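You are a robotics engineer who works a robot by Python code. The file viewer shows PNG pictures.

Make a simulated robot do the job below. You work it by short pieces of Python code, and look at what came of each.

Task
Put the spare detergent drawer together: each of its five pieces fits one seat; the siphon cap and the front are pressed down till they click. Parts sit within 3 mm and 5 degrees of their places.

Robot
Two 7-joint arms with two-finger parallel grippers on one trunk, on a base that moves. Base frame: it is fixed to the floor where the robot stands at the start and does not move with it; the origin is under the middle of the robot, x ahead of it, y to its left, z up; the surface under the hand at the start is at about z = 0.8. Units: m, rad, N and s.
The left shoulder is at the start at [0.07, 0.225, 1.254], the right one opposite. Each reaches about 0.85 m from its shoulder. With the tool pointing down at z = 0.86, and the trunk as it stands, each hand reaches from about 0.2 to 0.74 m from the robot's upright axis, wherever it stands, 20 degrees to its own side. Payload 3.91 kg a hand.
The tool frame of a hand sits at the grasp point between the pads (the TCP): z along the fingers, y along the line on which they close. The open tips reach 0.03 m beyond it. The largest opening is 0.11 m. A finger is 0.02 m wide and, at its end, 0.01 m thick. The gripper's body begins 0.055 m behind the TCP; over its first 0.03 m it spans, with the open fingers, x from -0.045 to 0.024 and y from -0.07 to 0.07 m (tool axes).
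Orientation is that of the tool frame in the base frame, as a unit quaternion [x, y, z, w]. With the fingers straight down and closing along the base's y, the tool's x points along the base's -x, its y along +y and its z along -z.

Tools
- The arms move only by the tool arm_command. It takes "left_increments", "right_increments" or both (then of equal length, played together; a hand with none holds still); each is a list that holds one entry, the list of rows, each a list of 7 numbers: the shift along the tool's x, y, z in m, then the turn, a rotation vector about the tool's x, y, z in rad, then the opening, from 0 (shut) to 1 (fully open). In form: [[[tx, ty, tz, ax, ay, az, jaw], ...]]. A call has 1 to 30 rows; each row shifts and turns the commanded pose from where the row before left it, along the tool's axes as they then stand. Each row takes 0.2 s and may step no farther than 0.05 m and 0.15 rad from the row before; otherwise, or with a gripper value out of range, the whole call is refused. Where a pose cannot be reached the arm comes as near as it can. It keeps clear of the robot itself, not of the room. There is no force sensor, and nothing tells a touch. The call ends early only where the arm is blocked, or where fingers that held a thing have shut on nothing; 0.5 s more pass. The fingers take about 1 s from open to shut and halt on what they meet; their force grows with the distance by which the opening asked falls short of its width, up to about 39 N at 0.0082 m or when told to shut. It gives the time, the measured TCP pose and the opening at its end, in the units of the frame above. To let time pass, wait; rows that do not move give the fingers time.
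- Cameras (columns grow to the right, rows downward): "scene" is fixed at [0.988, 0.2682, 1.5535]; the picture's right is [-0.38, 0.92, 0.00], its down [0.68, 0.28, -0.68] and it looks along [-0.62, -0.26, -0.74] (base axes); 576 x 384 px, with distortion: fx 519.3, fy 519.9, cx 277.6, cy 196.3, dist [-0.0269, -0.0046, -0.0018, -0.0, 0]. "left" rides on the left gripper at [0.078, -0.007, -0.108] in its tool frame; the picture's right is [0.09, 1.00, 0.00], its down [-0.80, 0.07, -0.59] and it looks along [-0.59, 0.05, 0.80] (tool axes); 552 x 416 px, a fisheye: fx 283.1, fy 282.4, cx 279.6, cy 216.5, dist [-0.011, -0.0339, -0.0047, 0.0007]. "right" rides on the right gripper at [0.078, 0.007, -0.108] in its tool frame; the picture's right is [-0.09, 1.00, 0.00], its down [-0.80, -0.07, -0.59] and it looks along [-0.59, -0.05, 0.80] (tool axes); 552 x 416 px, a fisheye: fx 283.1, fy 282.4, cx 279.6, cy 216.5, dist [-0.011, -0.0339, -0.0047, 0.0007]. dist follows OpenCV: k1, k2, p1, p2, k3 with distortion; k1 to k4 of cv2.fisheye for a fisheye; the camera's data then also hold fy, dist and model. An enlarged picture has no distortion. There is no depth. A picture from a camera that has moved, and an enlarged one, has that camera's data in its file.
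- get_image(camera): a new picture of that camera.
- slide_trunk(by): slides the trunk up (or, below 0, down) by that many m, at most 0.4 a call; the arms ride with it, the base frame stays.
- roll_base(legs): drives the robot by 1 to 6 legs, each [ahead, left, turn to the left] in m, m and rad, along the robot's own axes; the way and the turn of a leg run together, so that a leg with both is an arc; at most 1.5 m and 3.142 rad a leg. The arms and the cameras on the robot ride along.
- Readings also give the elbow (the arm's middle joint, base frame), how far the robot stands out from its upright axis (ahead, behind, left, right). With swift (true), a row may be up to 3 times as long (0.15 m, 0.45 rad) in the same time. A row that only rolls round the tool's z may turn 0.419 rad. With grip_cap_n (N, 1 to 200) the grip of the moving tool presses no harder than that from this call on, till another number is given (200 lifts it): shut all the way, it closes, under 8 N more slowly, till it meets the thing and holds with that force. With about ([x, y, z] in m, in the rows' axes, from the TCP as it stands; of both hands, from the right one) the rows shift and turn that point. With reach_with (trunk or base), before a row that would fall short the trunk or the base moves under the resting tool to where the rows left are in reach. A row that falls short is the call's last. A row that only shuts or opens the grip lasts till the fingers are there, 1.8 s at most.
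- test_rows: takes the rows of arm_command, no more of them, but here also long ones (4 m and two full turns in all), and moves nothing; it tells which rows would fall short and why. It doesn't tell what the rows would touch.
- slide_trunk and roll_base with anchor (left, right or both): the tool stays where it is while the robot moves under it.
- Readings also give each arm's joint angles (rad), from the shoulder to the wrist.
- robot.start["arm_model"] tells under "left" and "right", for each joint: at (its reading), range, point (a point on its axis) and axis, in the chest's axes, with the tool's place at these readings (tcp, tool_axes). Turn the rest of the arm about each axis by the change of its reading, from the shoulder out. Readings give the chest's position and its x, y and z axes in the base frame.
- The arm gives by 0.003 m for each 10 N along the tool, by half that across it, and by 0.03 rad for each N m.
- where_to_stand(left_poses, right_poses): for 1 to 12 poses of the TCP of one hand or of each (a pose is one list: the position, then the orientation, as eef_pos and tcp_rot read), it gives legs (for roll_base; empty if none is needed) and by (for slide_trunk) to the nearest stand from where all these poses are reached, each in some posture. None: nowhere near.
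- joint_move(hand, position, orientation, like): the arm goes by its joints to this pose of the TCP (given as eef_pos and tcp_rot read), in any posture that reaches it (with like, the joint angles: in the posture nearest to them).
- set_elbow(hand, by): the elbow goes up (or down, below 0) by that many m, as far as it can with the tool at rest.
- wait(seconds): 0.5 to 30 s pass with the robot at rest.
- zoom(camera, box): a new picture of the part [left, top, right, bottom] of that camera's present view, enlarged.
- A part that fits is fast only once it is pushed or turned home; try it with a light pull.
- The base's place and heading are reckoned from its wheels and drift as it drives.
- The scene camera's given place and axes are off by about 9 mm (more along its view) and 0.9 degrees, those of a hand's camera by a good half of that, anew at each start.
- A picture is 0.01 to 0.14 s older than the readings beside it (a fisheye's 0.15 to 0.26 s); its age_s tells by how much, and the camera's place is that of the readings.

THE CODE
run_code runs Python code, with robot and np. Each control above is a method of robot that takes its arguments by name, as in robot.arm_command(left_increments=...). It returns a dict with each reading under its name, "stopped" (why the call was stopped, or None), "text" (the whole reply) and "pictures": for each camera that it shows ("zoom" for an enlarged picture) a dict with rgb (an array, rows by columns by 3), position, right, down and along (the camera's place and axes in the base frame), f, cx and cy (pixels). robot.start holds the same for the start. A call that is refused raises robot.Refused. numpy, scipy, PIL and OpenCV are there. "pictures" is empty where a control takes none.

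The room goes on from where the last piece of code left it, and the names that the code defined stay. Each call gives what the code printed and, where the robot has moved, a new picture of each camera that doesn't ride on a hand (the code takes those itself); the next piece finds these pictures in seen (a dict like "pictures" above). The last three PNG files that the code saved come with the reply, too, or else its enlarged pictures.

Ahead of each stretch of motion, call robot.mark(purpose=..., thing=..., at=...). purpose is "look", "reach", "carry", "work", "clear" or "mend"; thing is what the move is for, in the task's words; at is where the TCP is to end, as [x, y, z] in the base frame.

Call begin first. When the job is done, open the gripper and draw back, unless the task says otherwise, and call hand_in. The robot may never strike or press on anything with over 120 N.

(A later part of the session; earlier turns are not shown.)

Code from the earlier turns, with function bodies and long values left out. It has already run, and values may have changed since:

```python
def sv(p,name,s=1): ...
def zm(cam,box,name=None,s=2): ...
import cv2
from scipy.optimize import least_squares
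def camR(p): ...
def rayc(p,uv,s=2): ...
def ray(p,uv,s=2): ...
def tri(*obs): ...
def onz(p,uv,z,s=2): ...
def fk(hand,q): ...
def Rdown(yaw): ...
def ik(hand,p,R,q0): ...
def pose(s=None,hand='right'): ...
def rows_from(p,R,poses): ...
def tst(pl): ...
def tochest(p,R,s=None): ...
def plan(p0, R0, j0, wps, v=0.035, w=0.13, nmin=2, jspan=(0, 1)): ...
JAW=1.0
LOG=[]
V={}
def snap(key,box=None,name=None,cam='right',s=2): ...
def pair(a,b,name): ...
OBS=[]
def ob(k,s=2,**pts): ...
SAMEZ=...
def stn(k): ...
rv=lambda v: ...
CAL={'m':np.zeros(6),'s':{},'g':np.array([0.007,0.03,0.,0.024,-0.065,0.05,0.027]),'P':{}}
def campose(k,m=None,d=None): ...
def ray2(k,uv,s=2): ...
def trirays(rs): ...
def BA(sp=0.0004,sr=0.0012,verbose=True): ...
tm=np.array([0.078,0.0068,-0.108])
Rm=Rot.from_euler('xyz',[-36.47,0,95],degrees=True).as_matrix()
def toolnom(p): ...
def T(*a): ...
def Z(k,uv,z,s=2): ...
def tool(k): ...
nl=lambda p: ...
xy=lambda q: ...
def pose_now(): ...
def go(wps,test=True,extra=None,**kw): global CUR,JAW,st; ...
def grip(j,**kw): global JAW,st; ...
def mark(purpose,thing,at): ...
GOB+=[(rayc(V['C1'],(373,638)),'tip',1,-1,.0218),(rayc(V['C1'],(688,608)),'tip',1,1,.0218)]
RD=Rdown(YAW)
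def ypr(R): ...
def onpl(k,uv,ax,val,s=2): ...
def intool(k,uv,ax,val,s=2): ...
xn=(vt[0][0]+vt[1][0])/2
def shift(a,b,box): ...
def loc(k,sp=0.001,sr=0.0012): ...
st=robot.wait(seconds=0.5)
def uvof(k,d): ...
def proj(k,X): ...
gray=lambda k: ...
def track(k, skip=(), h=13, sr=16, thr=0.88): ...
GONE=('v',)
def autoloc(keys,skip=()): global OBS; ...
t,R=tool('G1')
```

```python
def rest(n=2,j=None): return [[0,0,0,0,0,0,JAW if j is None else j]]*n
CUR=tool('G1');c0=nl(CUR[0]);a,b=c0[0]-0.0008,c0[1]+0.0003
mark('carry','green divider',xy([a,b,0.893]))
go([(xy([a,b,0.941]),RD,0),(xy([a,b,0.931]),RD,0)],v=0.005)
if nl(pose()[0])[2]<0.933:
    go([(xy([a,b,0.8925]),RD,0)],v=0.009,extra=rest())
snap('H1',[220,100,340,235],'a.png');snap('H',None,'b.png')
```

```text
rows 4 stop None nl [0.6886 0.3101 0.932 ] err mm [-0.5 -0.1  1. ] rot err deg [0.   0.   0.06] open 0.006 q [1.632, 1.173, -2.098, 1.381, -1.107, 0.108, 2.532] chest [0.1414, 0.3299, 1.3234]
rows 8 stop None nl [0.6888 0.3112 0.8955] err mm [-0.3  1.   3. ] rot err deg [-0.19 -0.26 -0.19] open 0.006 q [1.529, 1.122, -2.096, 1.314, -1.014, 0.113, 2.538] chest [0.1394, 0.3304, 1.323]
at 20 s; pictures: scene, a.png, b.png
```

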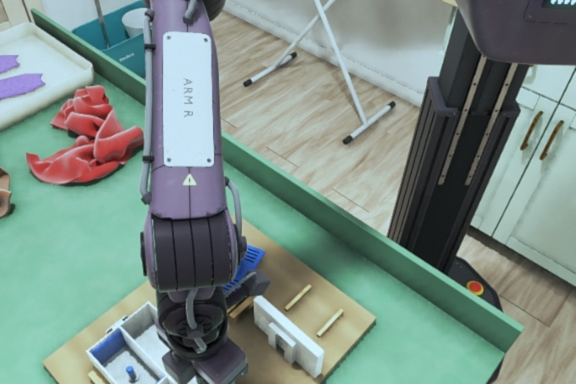

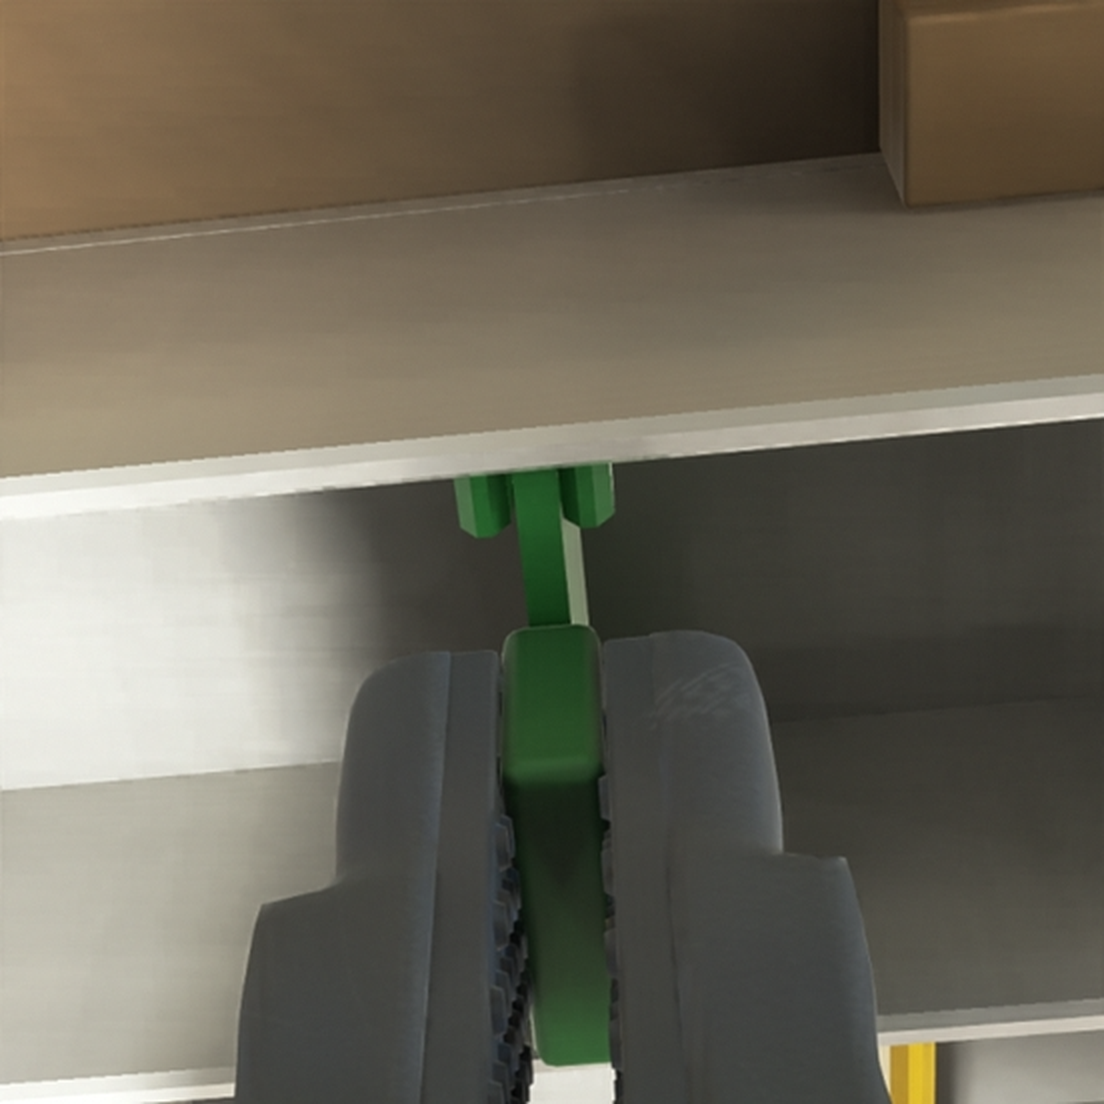

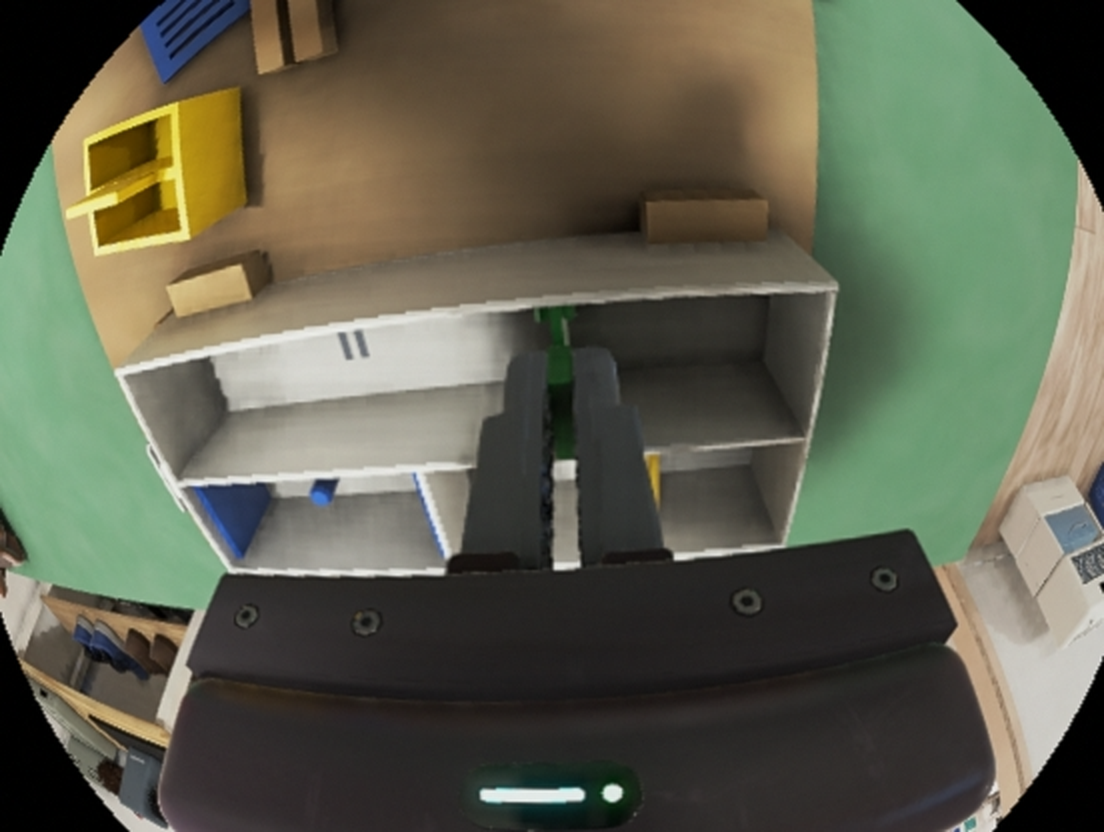

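```python
snap('H2',[290,80,450,280]);snap('H3',[45,110,235,290]);snap('H4',[30,15,185,170])
autoloc(['H2','H3','H4'])
print(nl(toolnom(V['H2'])[0]))
print('cup-seat', [onpl('H1',uv,2,0.845) for uv in [(890,1047),(934,1044)]])
sv(V['H3'],'a.png',1)
```

```text
loc H2 n 31 rms 3.23 d [ 0.  -0.6 -0.7] tool [0.6885 0.3103 0.8943] [-0.01 -0.27 -0.2 ]
loc H2 n 28 rms 0.4 d [ 0.1 -0.5 -0.7] tool [0.6886 0.3104 0.8942] [-0.07 -0.26 -0.22]
['dNL', 'k1', 'k2', 'k3', 'k4', 'cupB', 'cupC', 'j1', 'j2', 'j3', 'j4', 'm3', 'm4', 'cupB', 'cupC', 'cupD', 'cupA', 'g4', 's1', 's2', 's3', 's4', 's5', 's6', 's7', 's8', 'j1', 'j2']
[0.6885 0.3109 0.895 ]
cup-seat [array([0.7357, 0.3365, 0.845 ]), array([0.7357, 0.3406, 0.845 ])]
at 20 s; pictures: a.png
```

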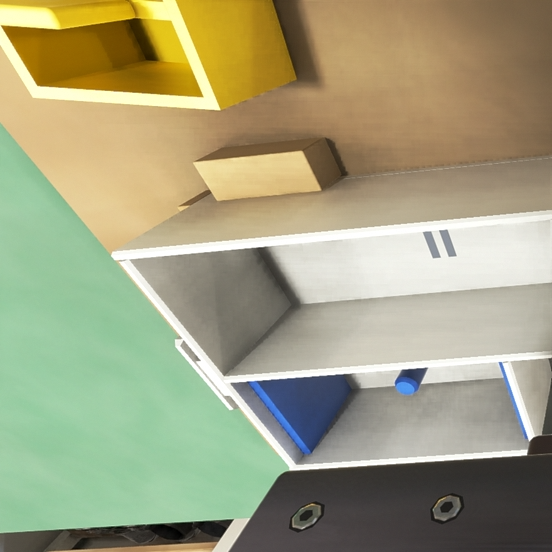

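```python
print(nl(CUR[0]),ypr(CUR[1]))
c0=nl(CUR[0])
mark('clear','green divider',xy([c0[0],c0[1],0.93]))
grip(0.2)
cp=nl(CAL['P']['cap']);print(cp)
tg=xy([cp[0],cp[1],0.885])
mark('reach','siphon cap',xy([cp[0],cp[1],0.85]))
go([(xy([c0[0],c0[1],0.922]),RD,0.2),(xy([0.668,0.287,0.945]),RD,0.25),(xy([0.53,0.133,0.935]),RD,0.3),(tg,RD,0.3)],v=0.034,extra=rest(2,0.3))
snap('I',None,'a.png');snap('I1',[220,100,340,220],'b.png');snap('I2',[300,10,480,200]);snap('I3',[320,150,480,280]);snap('I4',[200,0,320,90])
autoloc(['I1','I2','I3','I4'])
```

```text
[0.6891 0.3101 0.8925] [0. 0. 0.]
grip None 0.0221 [0.6891 0.3104 0.8924] err mm [ 0.   0.3 -0.1] rot err deg [ 0.04 -0.23  0.28]
[0.5017 0.1003 0.843 ]
rows 14 stop None nl [0.5032 0.1003 0.8849] err mm [ 1.5  0.  -0.1] rot err deg [0.45 0.07 0.28] open 0.0326 q [1.599, 2.058, -2.217, 1.934, -0.979, -0.215, 2.11] chest [0.1388, 0.3294, 1.3235]
loc I1 n 14 rms 0.51 d [-0.3 -1.4 -0.2] tool [0.5023 0.0989 0.8851] [0.41 0.08 0.53]
loc I1 n 14 rms 0.51 d [-0.3 -1.4 -0.2] tool [0.5023 0.0989 0.8851] [0.41 0.08 0.53]
['g1', 'r14', 's2', 's3', 'g4', 's1', 's2', 's3', 's4', 's5', 's6', 's7', 's8', 'b1']
at 24 s; pictures: scene, a.png, b.png
```

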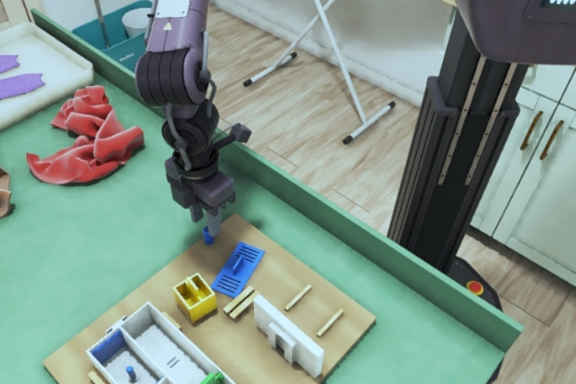

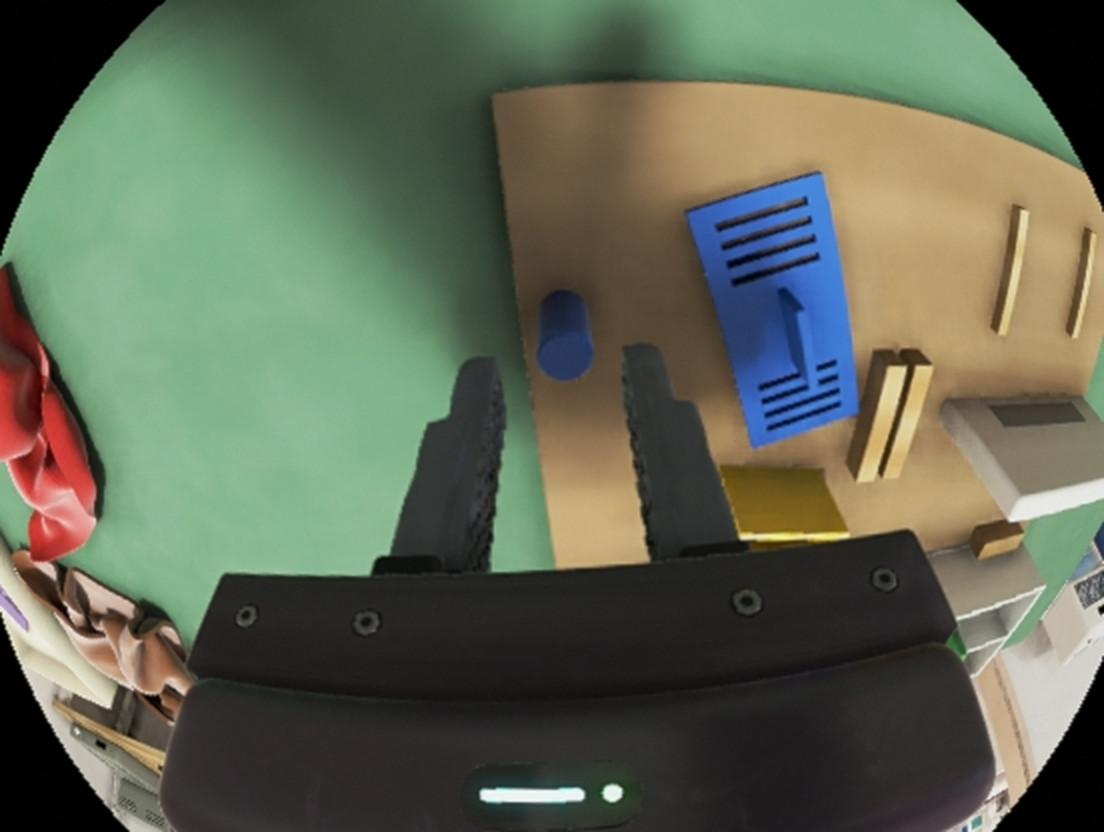

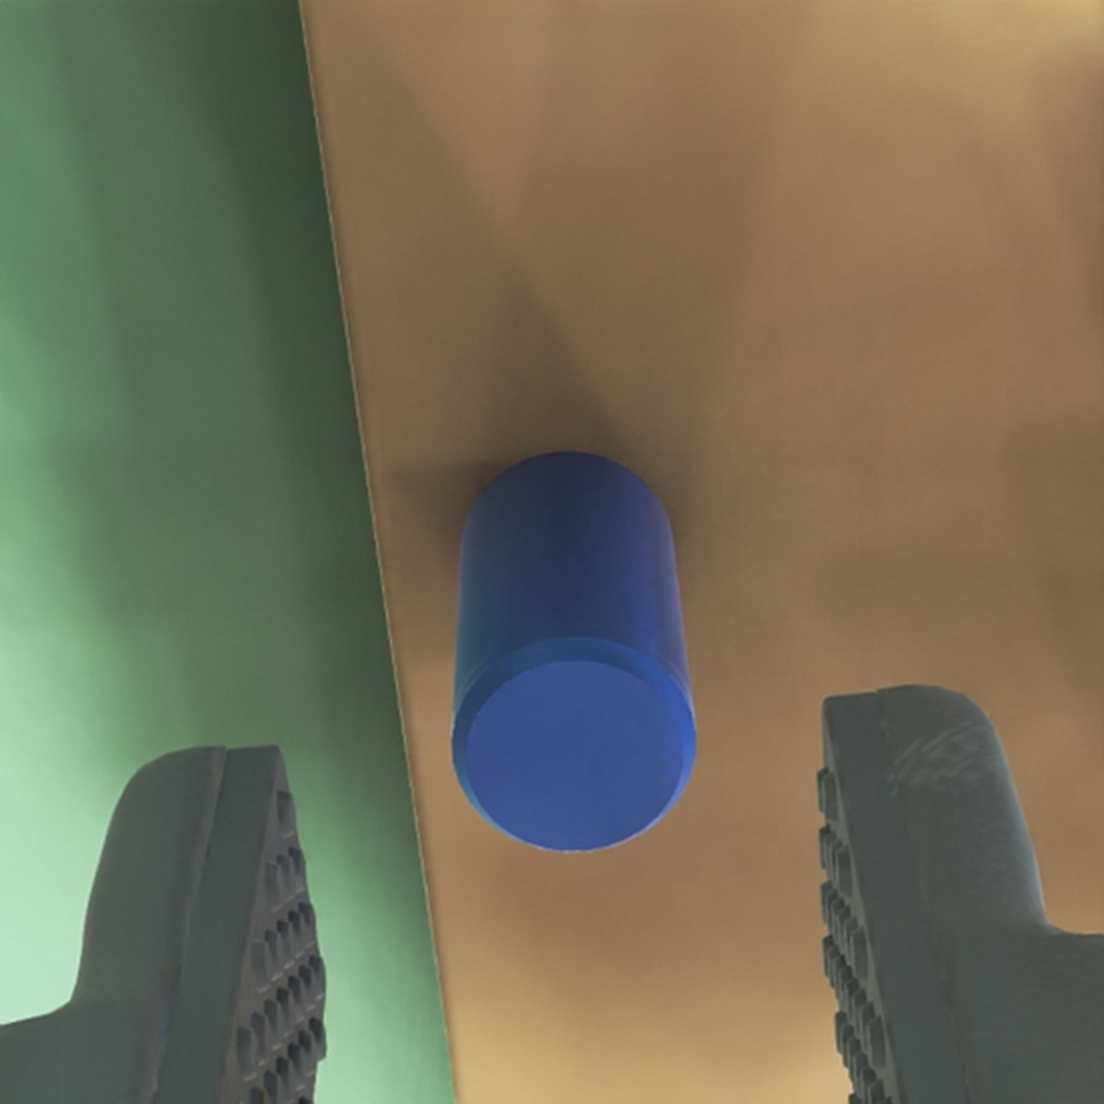

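```python
ob('I1',cap=(573,756))
import inspect
LAG={'r3.8','r7.8','r9.9','r11.4','r15.4','r16.3'}
def BA(sp=0.0006,sr=0.0012,verbose=True):
    cnt={}
    for k,n,d,s in OBS: cnt.setdefault(n,set()).add(stn(k))
    names=[n for n in cnt if len(cnt[n])>1];O=[o for o in OBS if o[1] in names]
    S={}
    for o in O: S.setdefault(stn(o[0]),o[0])
    sn=list(S);P0=[]
    for n in names: P0.append(CAL['P'][n] if n in CAL['P'] else trirays([(campose(k)[0],campose(k)[1]@d) for k,m,d,s in O if m==n]))
    si=np.array([sn.index(stn(o[0])) for o in O]);pi=np.array([names.index(o[1]) for o in O]);D=np.array([o[2] for o in O]);D2=D[:,:2]/D[:,2:]
    W=np.array([V[o[0]]['f']/(0.7 if o[1][0] not in 'bd' else 1.4) for o in O])
    sig=np.array([[sp*(2.5 if s in LAG else 1)]*3+[sr*(1.5 if s in LAG else 1)]*3 if s[:2] not in('sc','le','ri') else [0.01]*3+[0.015]*3 for s in sn])
    zs=[[names.index(n) for n in g if n in names] for g in SAMEZ]
    def un(x): return x[:6],x[6:13],x[13:13+6*len(sn)].reshape(-1,6),x[13+6*len(sn):].reshape(-1,3)
    TN=[toolnom(V[S[s]]) if V[S[s]]['cam']=='right' else (np.array(V[S[s]]['position']),camR(V[S[s]])) for s in sn]
    T0=np.array([a[0] for a in TN]);R0_=np.array([a[1] for a in TN]);isr=np.array([V[S[s]]['cam']=='right' for s in sn])
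    def f(x):
        m,g,ds,P=un(x)
        Rc_=rv(m[3:])@Rm;tc=tm+m[:3]
        CR=rv(ds[:,3:])@R0_;Cp=T0+ds[:,:3]
        Cp[isr]+=CR[isr]@tc;CR[isr]=CR[isr]@Rc_
        Xc=np.einsum('nji,nj->ni',CR[si],P[pi]-Cp[si]);r=[((Xc[:,:2]/Xc[:,2:]-D2)*W[:,None]).ravel()]
        for d,kind,a,b,op in GOB:
            X=np.array([a*g[0],b*(op/2+g[2]),g[1]]) if kind=='tip' else np.array([g[3],b*g[5+a],g[4]])
            c=Rc_.T@(X-tc);r.append((c[:2]/c[2]-d[:2]/d[2])*(500 if kind=='tip' else 800))
        r+= [m[:3]/0.004,m[3:]/0.008,(ds/sig).ravel(),[(g[1]-0.03)/0.002,g[2]/0.0007,(g[3]-0.024)/0.002]]
        for z in zs:
            if len(z)>1: r.append((P[z,2]-P[z,2].mean())/0.0001)
        return np.concatenate(r)
    x0=np.r_[CAL['m'],CAL['g'],np.array([CAL['s'].get(s,np.zeros(6)) for s in sn]).ravel(),np.ravel(P0)]
    res=least_squares(f,x0,loss='soft_l1',f_scale=1.5,x_scale=0.001,max_nfev=25)
    m,g,ds,P=un(res.x);CAL.update(m=m,g=g,P=dict(zip(names,P)));CAL['s'].update(dict(zip(sn,ds)))
    sd=np.sqrt(np.diag(np.linalg.inv(res.jac.T@res.jac)))
    e=res.fun[:2*len(O)].reshape(-1,2)*0.7
    print('rms px',np.sqrt((e**2).mean()).round(2),'mount mm',m[:3]*1000,'+-',sd[:3]*1000,'deg',np.degrees(m[3:]),'+-',np.degrees(sd[3:6]),'g',g)
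    print('bad',[(o[0],o[1],x.round(1).tolist()) for o,x in zip(O,e) if np.linalg.norm(x)>1.8])
    if verbose:
        for s,d in zip(sn,ds): print(s,(nl(d[:3])*1000).round(2),np.degrees(nl(d[3:])).round(2))
BA();P=CAL['P']
for n in ('dNR','dFR','dNL','dFL','post','cap','m1'): print(n,nl(P[n]))
cp=nl(P['cap']);print(onpl('I1',(573,756),2,cp[2]),[onpl('I1',u,2,cp[2]-0.001) for u in((452,745),(696,735),(567,636))])
print(onpl('I1',(563,451),2,0.8115))
CUR=tool('I1');print(nl(CUR[0]),ypr(CUR[1]))
tg=xy([cp[0],cp[1],0.850])
mark('reach','siphon cap',tg)
go([(tg,RD,0.27)],v=0.016,extra=rest(1,0.27))
snap('J1',[220,140,340,260],'a.png')
grip(0.0,grip_cap_n=200)
snap('K1',[220,140,340,260],'b.png');snap('K2',[330,50,490,280]);snap('K4',[190,10,320,120])
autoloc(['K2','K4'],skip=('cap',))
```

```text
rms px 0.36 mount mm [ 4.9332 -0.2283  2.9931] +- [0.4885 0.2425 2.0167] deg [-0.1285 -0.7059  0.5406] +- [0.0598 0.0945 0.0858] g [ 0.0096  0.0288  0.0007  0.0235 -0.0648  0.0454  0.0249]
bad [('R1b', 'cupD', [1.4, 1.4]), ('A4', 'g1', [-1.2, 2.0]), ('C5', 'g1', [-0.3, -1.8])]
scene [-11.47  -5.75 -14.9 ] [0.21 0.42 1.23]
left0 [-2.69 -5.03  2.12] [-0.13  0.12  0.62]
right0 [ 1.33  0.46 -3.11] [ 0.04 -0.51 -0.02]
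r3.8 [0.69 0.4  0.8 ] [-0.03 -0.02  0.01]
r7.8 [ 0.51 -0.17  0.51] [ 0.1   0.06 -0.03]
r9.9 [ 1.17  0.03 -1.64] [0.  0.1 0. ]
r11.4 [-0.96  0.98  1.17] [-0.13 -0.02  0.02]
r15.4 [-0.49  0.26  0.23] [-0.07  0.01 -0.01]
r16.3 [0.5  0.15 1.87] [-0.01 -0.    0.02]
r16.8 [ 0.05  0.03 -0.02] [ 0.01 -0.02  0.02]
r19.8 [-0.14 -0.17 -0.16] [ 0.01 -0.02 -0.02]
r23.9 [-0.1  -0.07 -0.21] [ 0.02 -0.03 -0.  ]
dNR [0.664  0.1507 0.8632]
dFR [0.7732 0.1502 0.8632]
dNL [0.6644 0.3902 0.8632]
dFL [0.7735 0.3903 0.8632]
post [0.7454 0.2064 0.8444]
cap [0.5019 0.1014 0.8446]
m1 [0.6834 0.2252 0.8163]
[0.5021 0.1013 0.8446] [array([0.5009, 0.093 , 0.8436]), array([0.5018, 0.1099, 0.8436]), array([0.4934, 0.1017, 0.8436])]
[0.4937 0.1019 0.8115]
[0.5025 0.1003 0.885 ] [0.43 0.03 0.29]
rows 5 stop None nl [0.5012 0.1004 0.85  ] err mm [-0.8 -1.   0. ] rot err deg [-0.11 -0.02 -0.3 ] open 0.0299 q [1.504, 1.925, -2.307, 1.869, -0.787, -0.192, 2.162] chest [0.1388, 0.3294, 1.3233]
grip None 0.0158 [0.5012 0.1003 0.8503] err mm [-0.7 -1.1  0.3] rot err deg [-0.11 -0.02 -0.3 ]
loc K2 n 11 rms 0.47 d [ 0.4  0.9 -0.2] tool [0.5013 0.1008 0.8506] [-0.13  0.08 -0.22]
loc K2 n 11 rms 0.47 d [ 0.4  0.9 -0.2] tool [0.5013 0.1008 0.8506] [-0.13  0.08 -0.22]
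['g1', 'g4', 's1', 's2', 's3', 's4', 's5', 's6', 's7', 's8', 'b1']
at 26 s; pictures: scene, a.png, b.png
```

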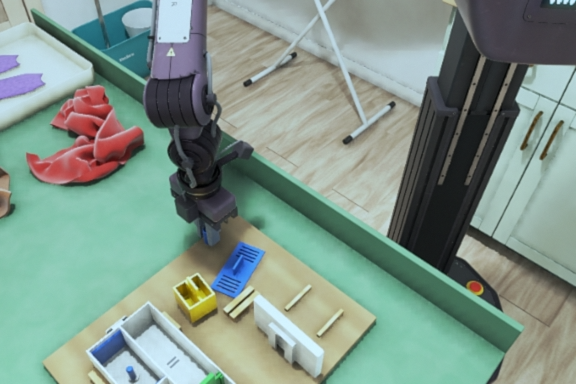

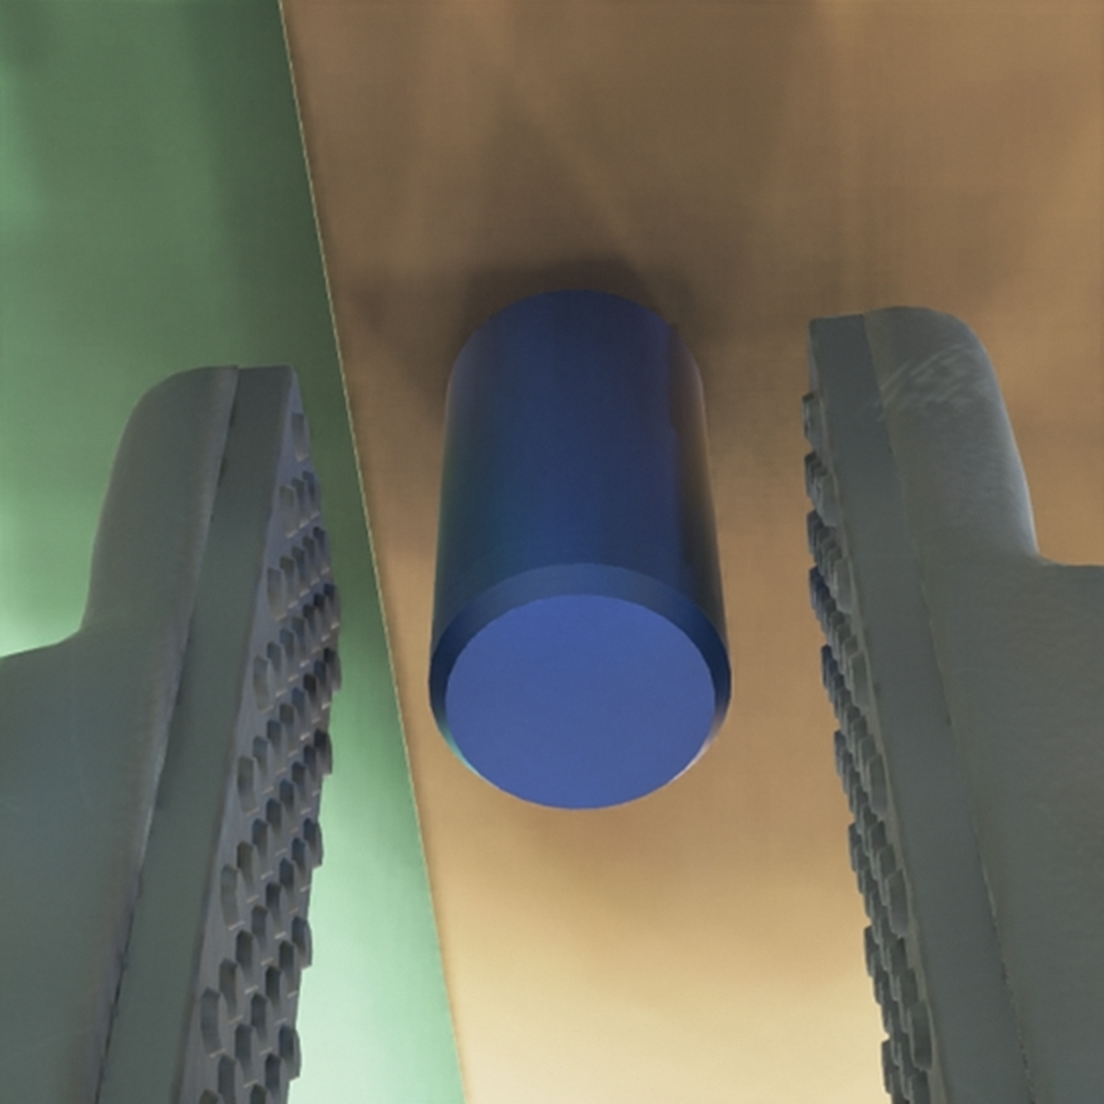

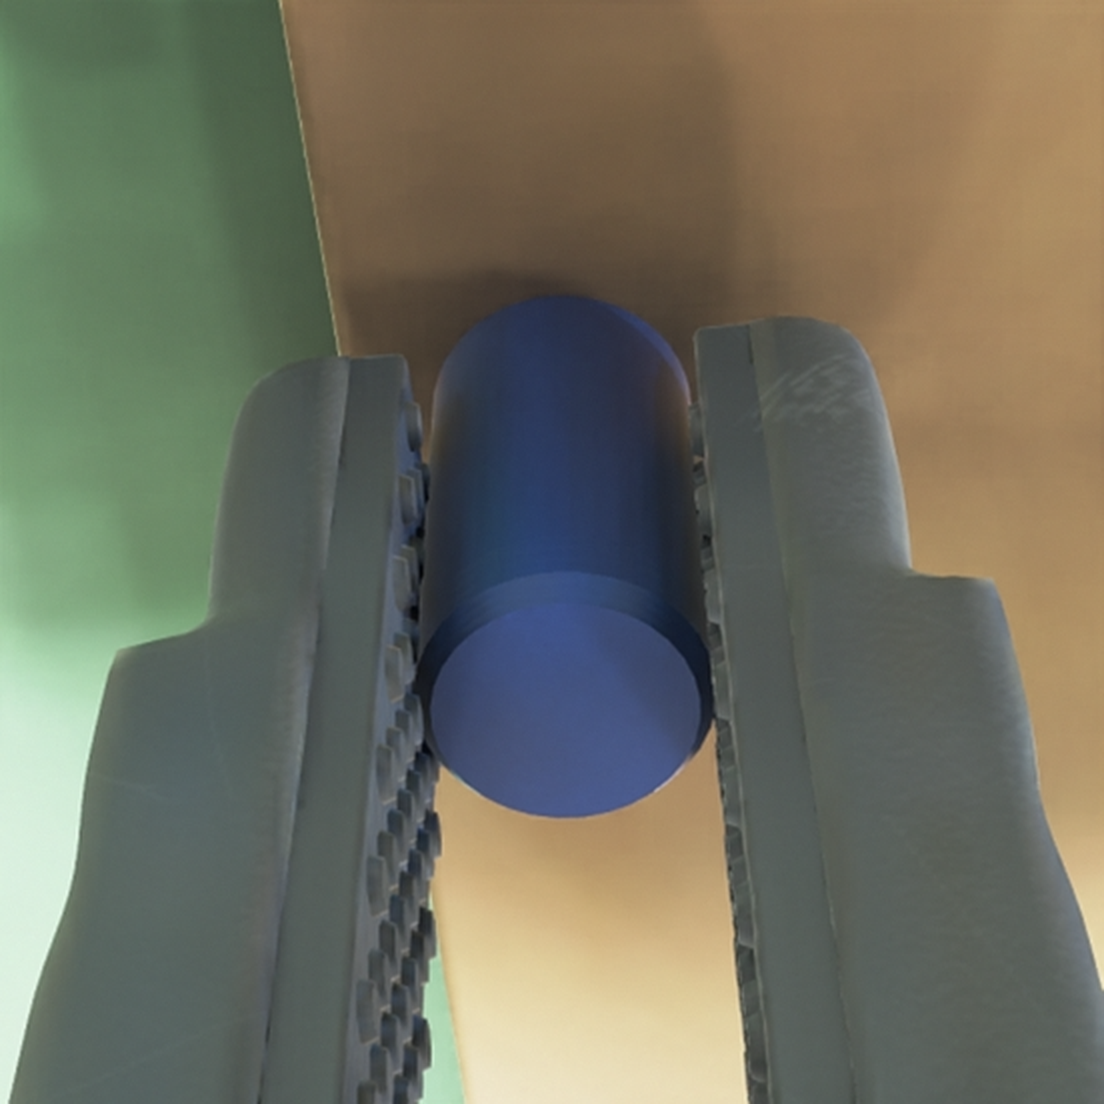

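```python
GONE=('v','cap')
ct=intool('K1',(566,707),2,0.006);print(ct,intool('K1',(560,295),2,0.038))
CUR=tool('K1');c0=nl(CUR[0]);po=nl(P['post'])
a,b=po[0]+ct[0],po[1]-ct[1]
mark('carry','siphon cap',xy([a,b,0.888]))
go([(xy([c0[0]+0.002,c0[1],0.882]),RD,0),(xy([0.555,0.112,0.926]),RD,0),(xy([0.715,0.193,0.930]),RD,0),(xy([a,b,0.908]),RD,0),(xy([a,b,0.888]),RD,0)],v=0.03,extra=rest(2))
snap('L',None,'a.png');snap('L1',[232,120,328,230],'b.png');snap('L2',[110,15,250,250]);snap('L3',[320,20,510,250],'c.png');snap('L4',[230,20,360,130])
autoloc(['L2','L3','L4'],skip=('post',))
```

```text
[-0.0009 -0.0002  0.006 ] [0.0079 0.0005 0.038 ]
rows 15 stop None nl [0.7446 0.2055 0.8863] err mm [ 0.1 -1.1 -1.7] rot err deg [-0.21 -0.15  0.28] open 0.0158 q [1.412, 1.175, -2.033, 1.007, -1.004, 0.253, 2.218] chest [0.1408, 0.3307, 1.3234]
loc L2 n 9 rms 1.79 d [-0.5 -0.2  0.2] tool [0.7442 0.2062 0.8867] [-0.09 -0.17  0.25]
loc L2 n 7 rms 0.75 d [-0.5 -0.2  0.1] tool [0.7442 0.2062 0.8865] [-0.1  -0.18  0.24]
['dNR', 'j1', 'j2', 'm1', 'm2', 'm3', 'm4']
at 29 s; pictures: scene, a.png, b.png, c.png
```

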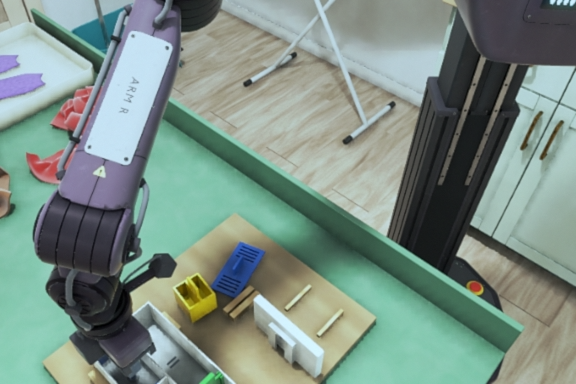

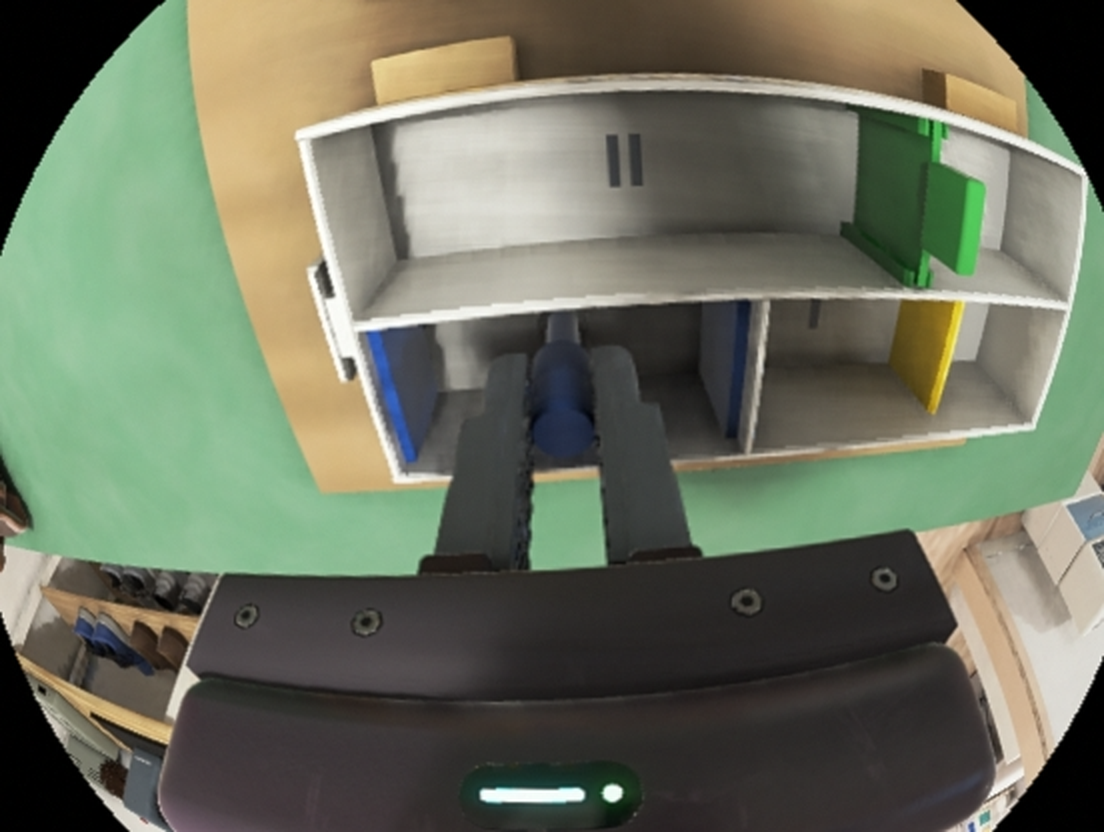

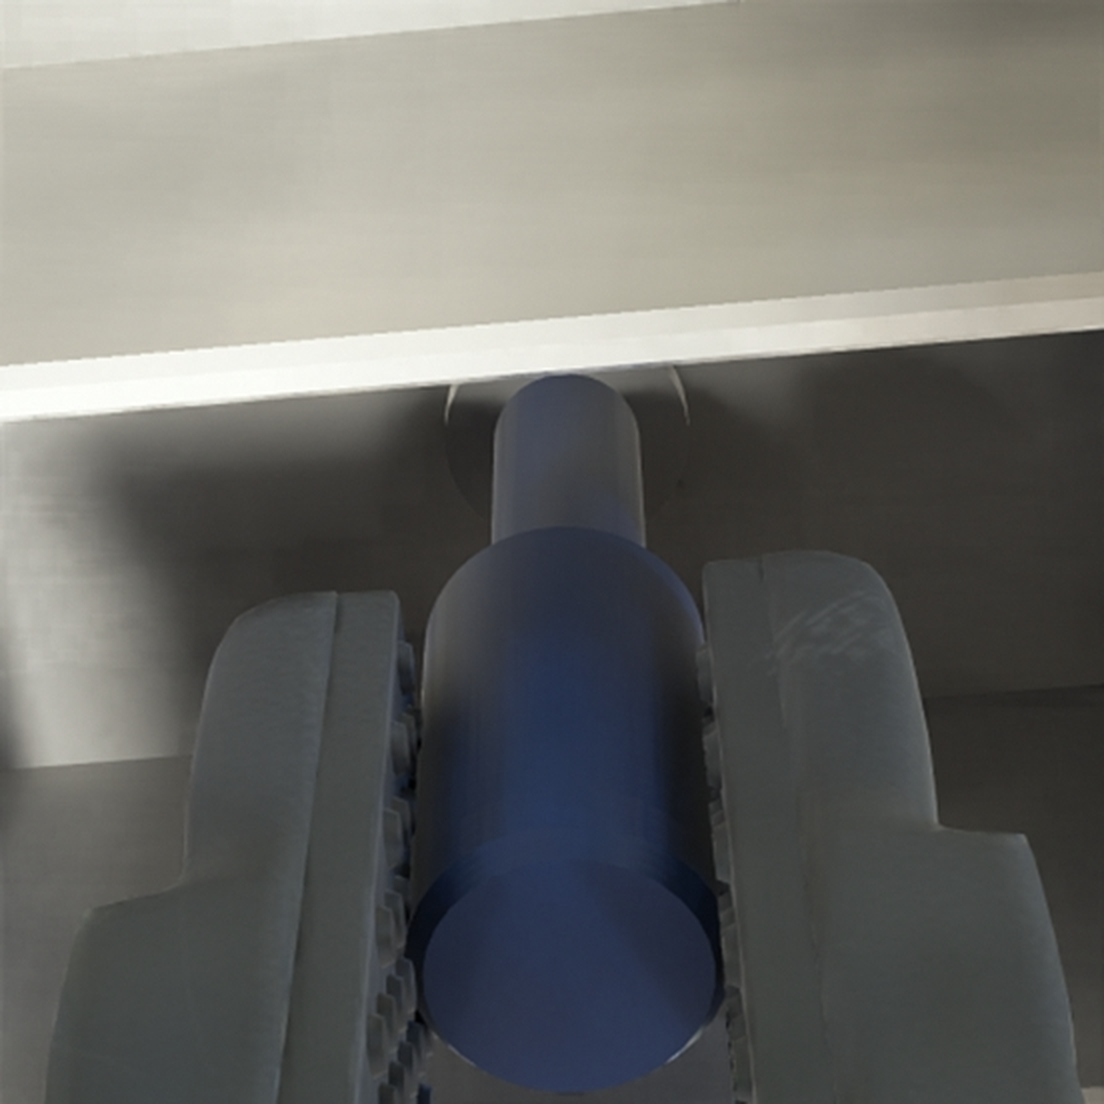

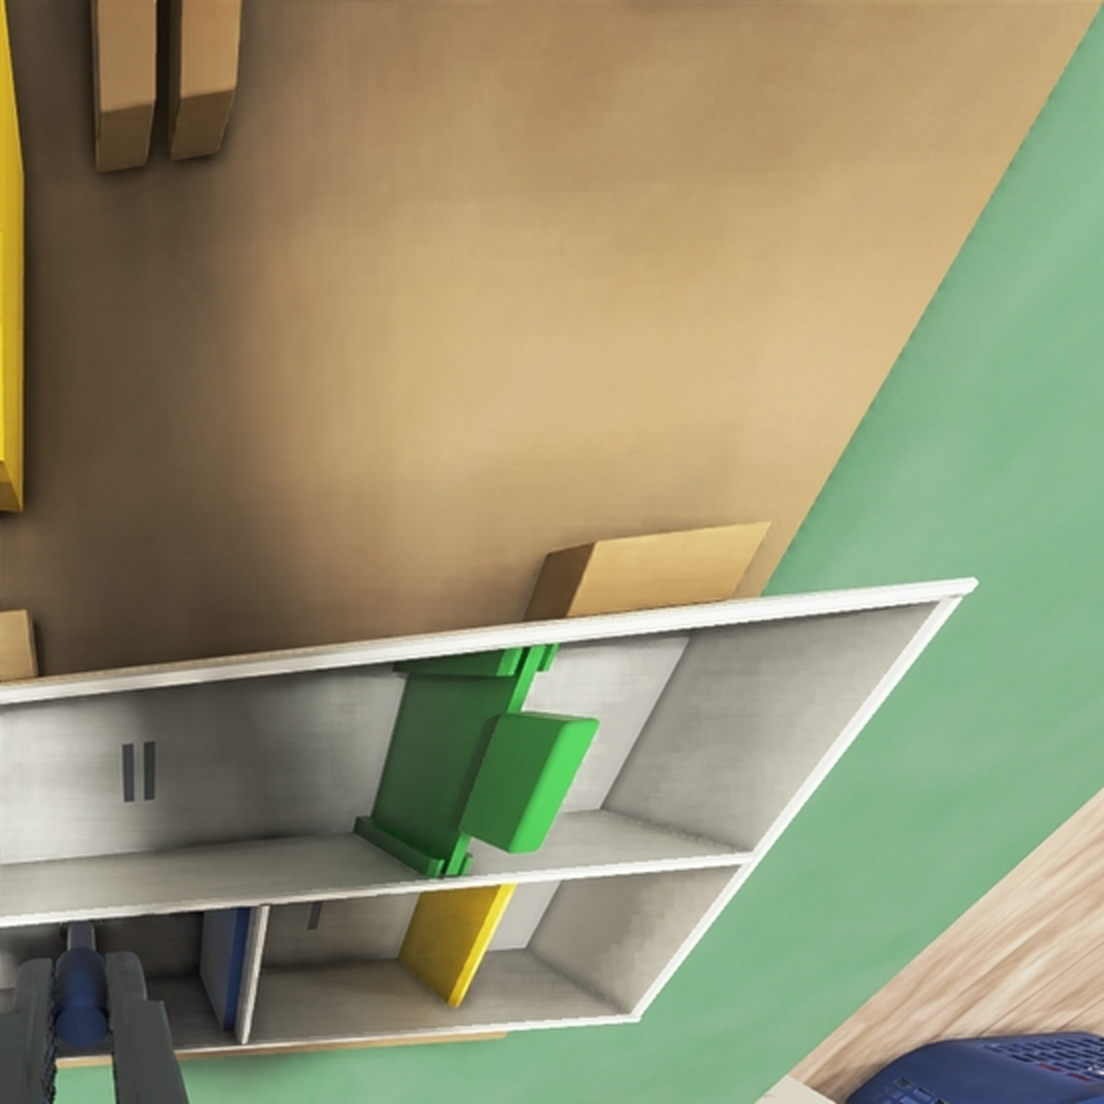

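```python
snap('L5',[140,120,250,252],'a.png');snap('L6',[345,140,490,235],'b.png');snap('L7',[143,15,270,110],'c.png')
```

```text
at 29 s; pictures: a.png, b.png, c.png
```

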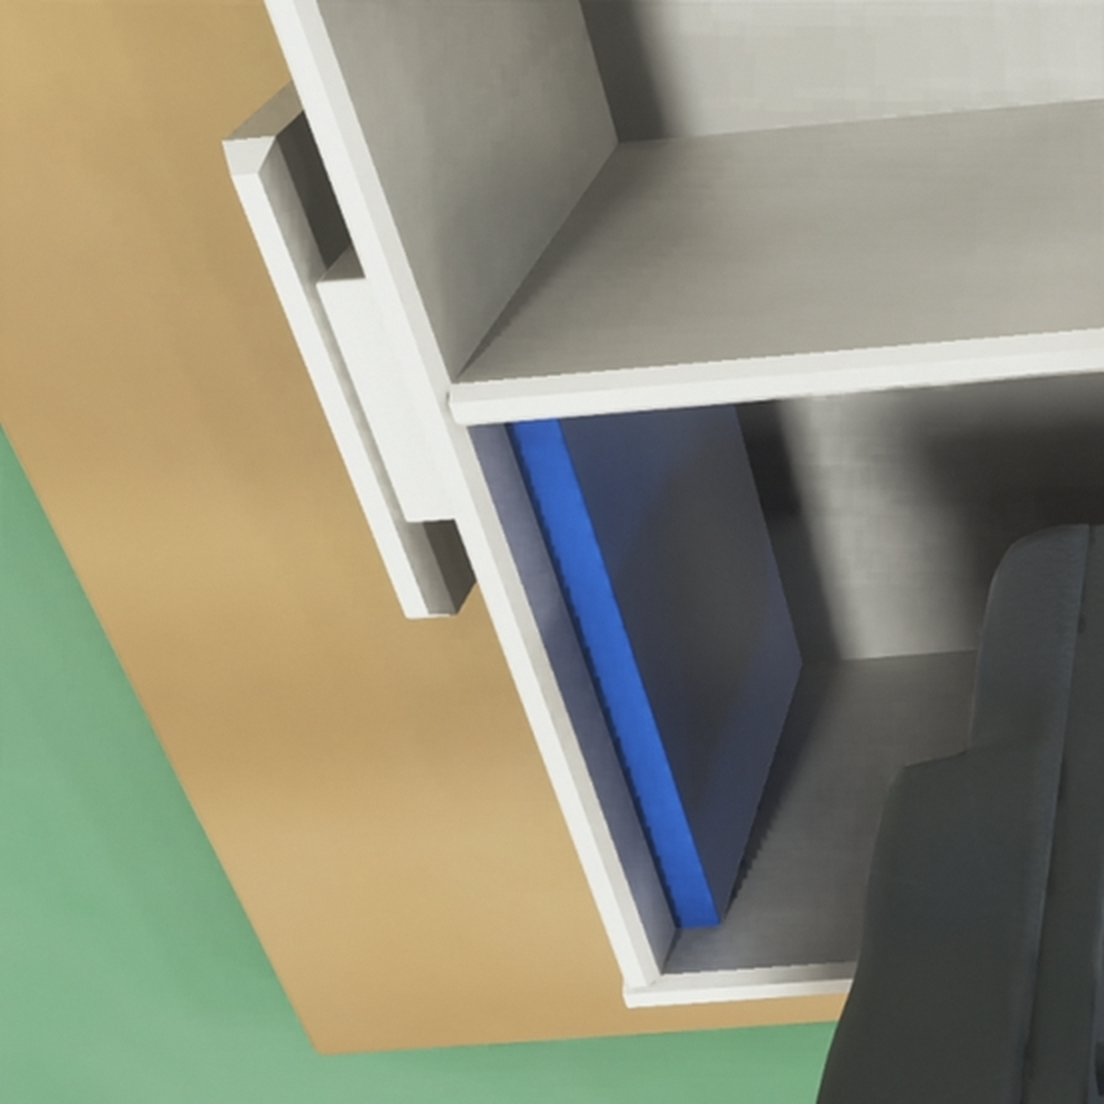

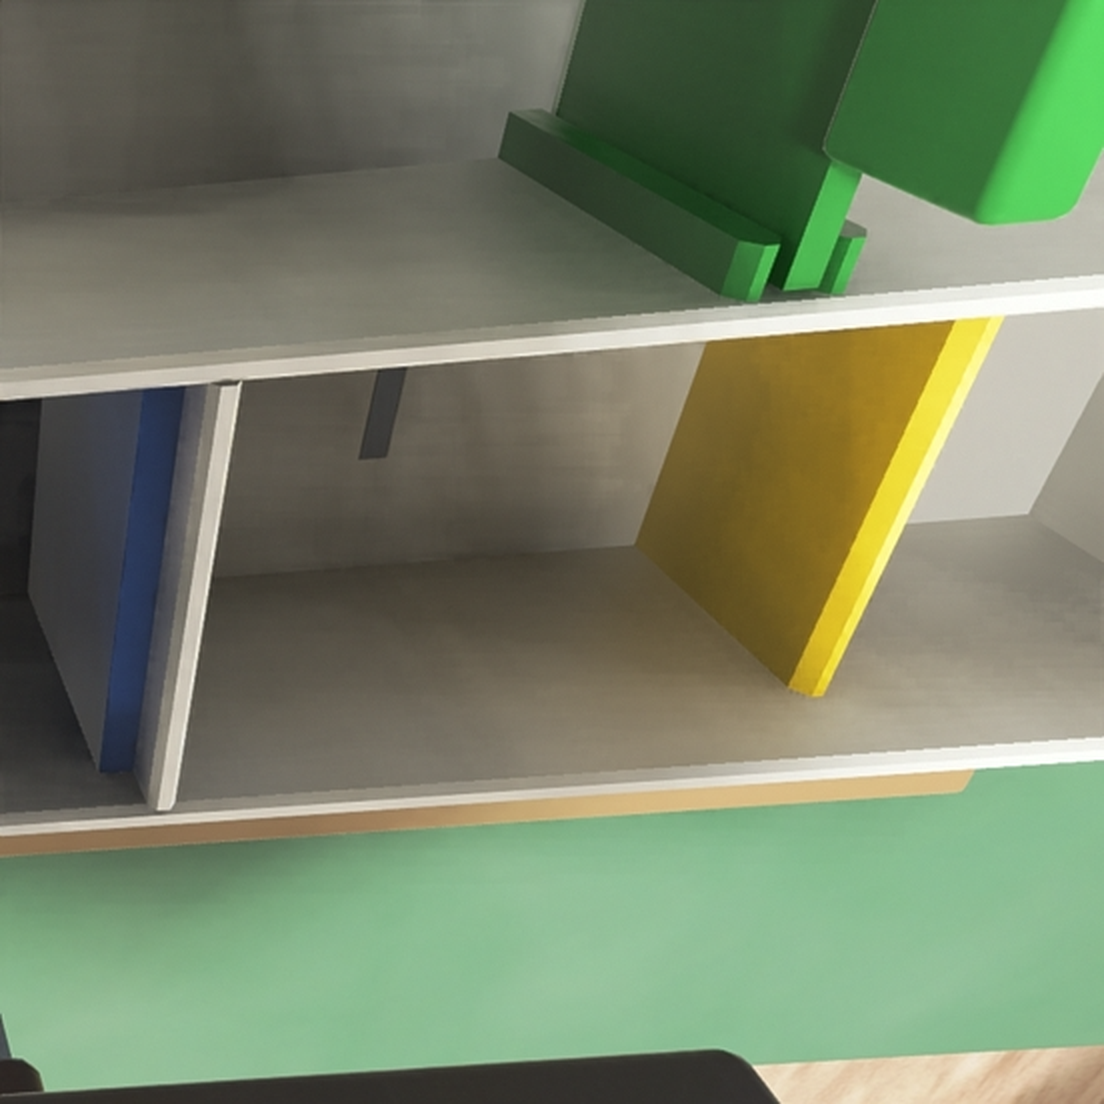

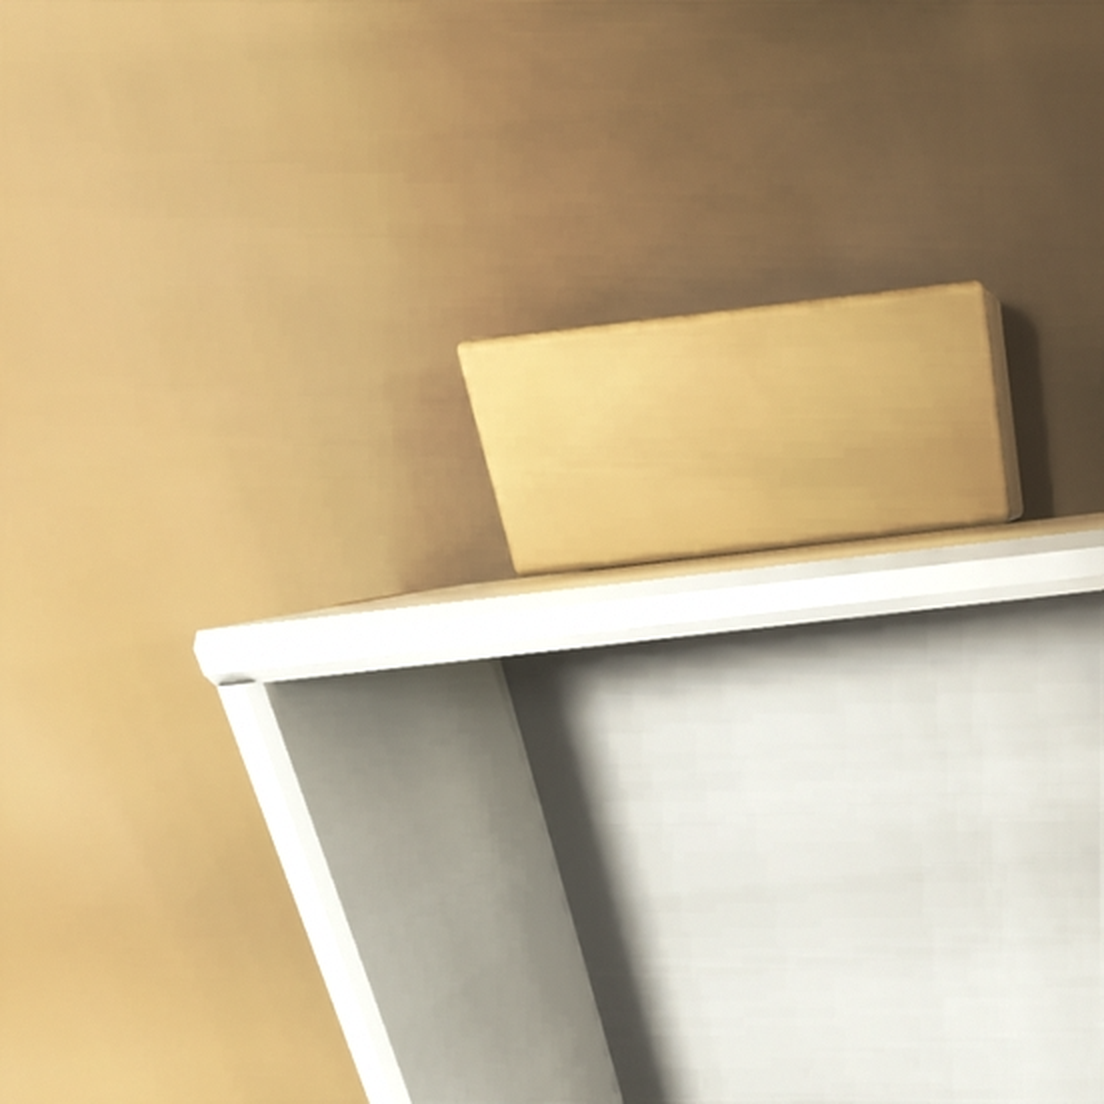

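```python
ob('L5',dFR=(627,1007),b4=(318,1053),e1=(681,928),e2=(720,924),e3=(802,664),t1=(318,283),t2=(407,521),q1=(619,143))
ob('E3',e1=(484,916),e2=(501,914),e3=(587,785),q1=(455,552),t1=(259,650),t2=(313,745),e4=(1025,875))
ob('F3',e1=(514,894),e2=(531,892),e3=(612,767),q1=(486,549),t1=(298,647),t2=(352,736),e4=(1025,855))
ob('Za',t1=(405,277),t2=(326,339))
ob('L6',e4=(100,772),q2=(1030,513));ob('E2',q2=(591,866));ob('F2',q2=(556,847));ob('A1',e4=(374,853))
ob('L7',j1=(458,346),j2=(979,282),j3=(1006,517))
ob('L3',dNL=(975,578),dFL=(638,1021),k1=(594,543),k2=(770,522))
SAMEZ+=[['e1','e2','e4'],['e3','q1','q2'],['t1','t2']]
BA();P=CAL['P']
for n in ('dNR','dFR','dNL','dFL','post','cap','m1','e1','e2','e3','e4','q1','q2','t1','t2'): print(n,nl(P[n]))
zf=P['q1'][2];nf=nl(P['e2'])[0]
t,R=tool('L1');print('tool',nl(t),ypr(R));zt=tool('K1')[0][2]-P['cap'][2];print(zt)
top=intool('L1',(570,976),2,zt);bot=intool('L1',(561,526),2,zt+0.032);print(top,bot,nl(t+R@top),nl(t+R@(bot-[0.0085,0.0006,0])))
print('collar',[onpl('L1',u,2,zf+0.002) for u in((445,430),(689,425),(567,375),(495,440),(639,435))])
print('yellow',[onpl('L6',u,0,nf) for u in((636,545),(788,688),(808,696),(822,695),(134,769),(146,800))])
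```

```text
rms px 0.37 mount mm [ 4.8172 -0.2813  2.9666] +- [0.4754 0.211  2.0092] deg [-0.1358 -0.6612  0.5165] +- [0.0506 0.0819 0.076 ] g [ 0.0096  0.0288  0.0007  0.0235 -0.0649  0.0453  0.0249]
bad [('R1b', 'cupD', [1.4, 1.4]), ('A4', 'g1', [-1.2, 2.0]), ('C5', 'b1', [0.1, -1.8]), ('C5', 'g1', [-0.3, -1.9])]
scene [-11.83  -5.32 -14.14] [0.21 0.38 1.28]
left0 [-3.04 -5.07  2.47] [-0.13  0.14  0.65]
right0 [ 1.36  0.82 -2.41] [-0.11 -0.49 -0.01]
r3.8 [0.57 0.63 0.89] [-0.02 -0.02  0.01]
r7.8 [ 0.48 -0.22  0.63] [ 0.1   0.06 -0.03]
r9.9 [ 1.17 -0.07 -1.64] [-0.01  0.09  0.01]
r11.4 [-1.    0.86  1.08] [-0.14 -0.01  0.03]
r15.4 [-0.31  0.34  0.16] [-0.08  0.01 -0.01]
r16.3 [0.62 0.23 1.85] [-0.02 -0.02  0.03]
r16.8 [ 0.19  0.07 -0.04] [ 0.01 -0.04  0.02]
r19.8 [-0.02 -0.12 -0.26] [ 0.01 -0.03 -0.02]
r23.9 [-0.2  -0.44 -0.19] [ 0.01 -0.02 -0.01]
r25.9 [ 0.15  0.43 -0.11] [-0.   -0.01  0.02]
r29.0 [-0.34 -0.18  0.19] [ 0.02  0.04 -0.01]
dNR [0.6641 0.1507 0.8631]
dFR [0.7735 0.1502 0.8631]
dNL [0.6644 0.3902 0.8631]
dFL [0.7736 0.3905 0.8631]
post [0.7457 0.2063 0.844 ]
cap [0.502  0.101  0.8443]
m1 [0.6835 0.2252 0.8162]
e1 [0.7705 0.1541 0.8569]
e2 [0.7704 0.1576 0.8569]
e3 [0.7705 0.1576 0.8164]
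e4 [0.7706 0.2549 0.8569]
q1 [0.7171 0.1539 0.8164]
q2 [0.7707 0.3869 0.8164]
t1 [0.71   0.1467 0.8615]
t2 [0.7279 0.1465 0.8615]
tool [0.7444 0.2062 0.8866] [-0.08 -0.16  0.25]
0.006361998304682759
[-0.0014 -0.0001  0.0064] [0.0077 0.0005 0.0384] [0.7458 0.2061 0.8802] [0.7452 0.2061 0.8482]
collar [array([0.7443, 0.198 , 0.8184]), array([0.7455, 0.215 , 0.8184]), array([0.7409, 0.2069, 0.8184]), array([0.7453, 0.2014, 0.8184]), array([0.7459, 0.2115, 0.8184])]
yellow [array([0.7704, 0.3357, 0.817 ]), array([0.7704, 0.3354, 0.8508]), array([0.7704, 0.3365, 0.8526]), array([0.7704, 0.3381, 0.8526]), array([0.7704, 0.2587, 0.8569]), array([0.7704, 0.2586, 0.8626])]
at 29 s; pictures: none, as the robot has not moved
```

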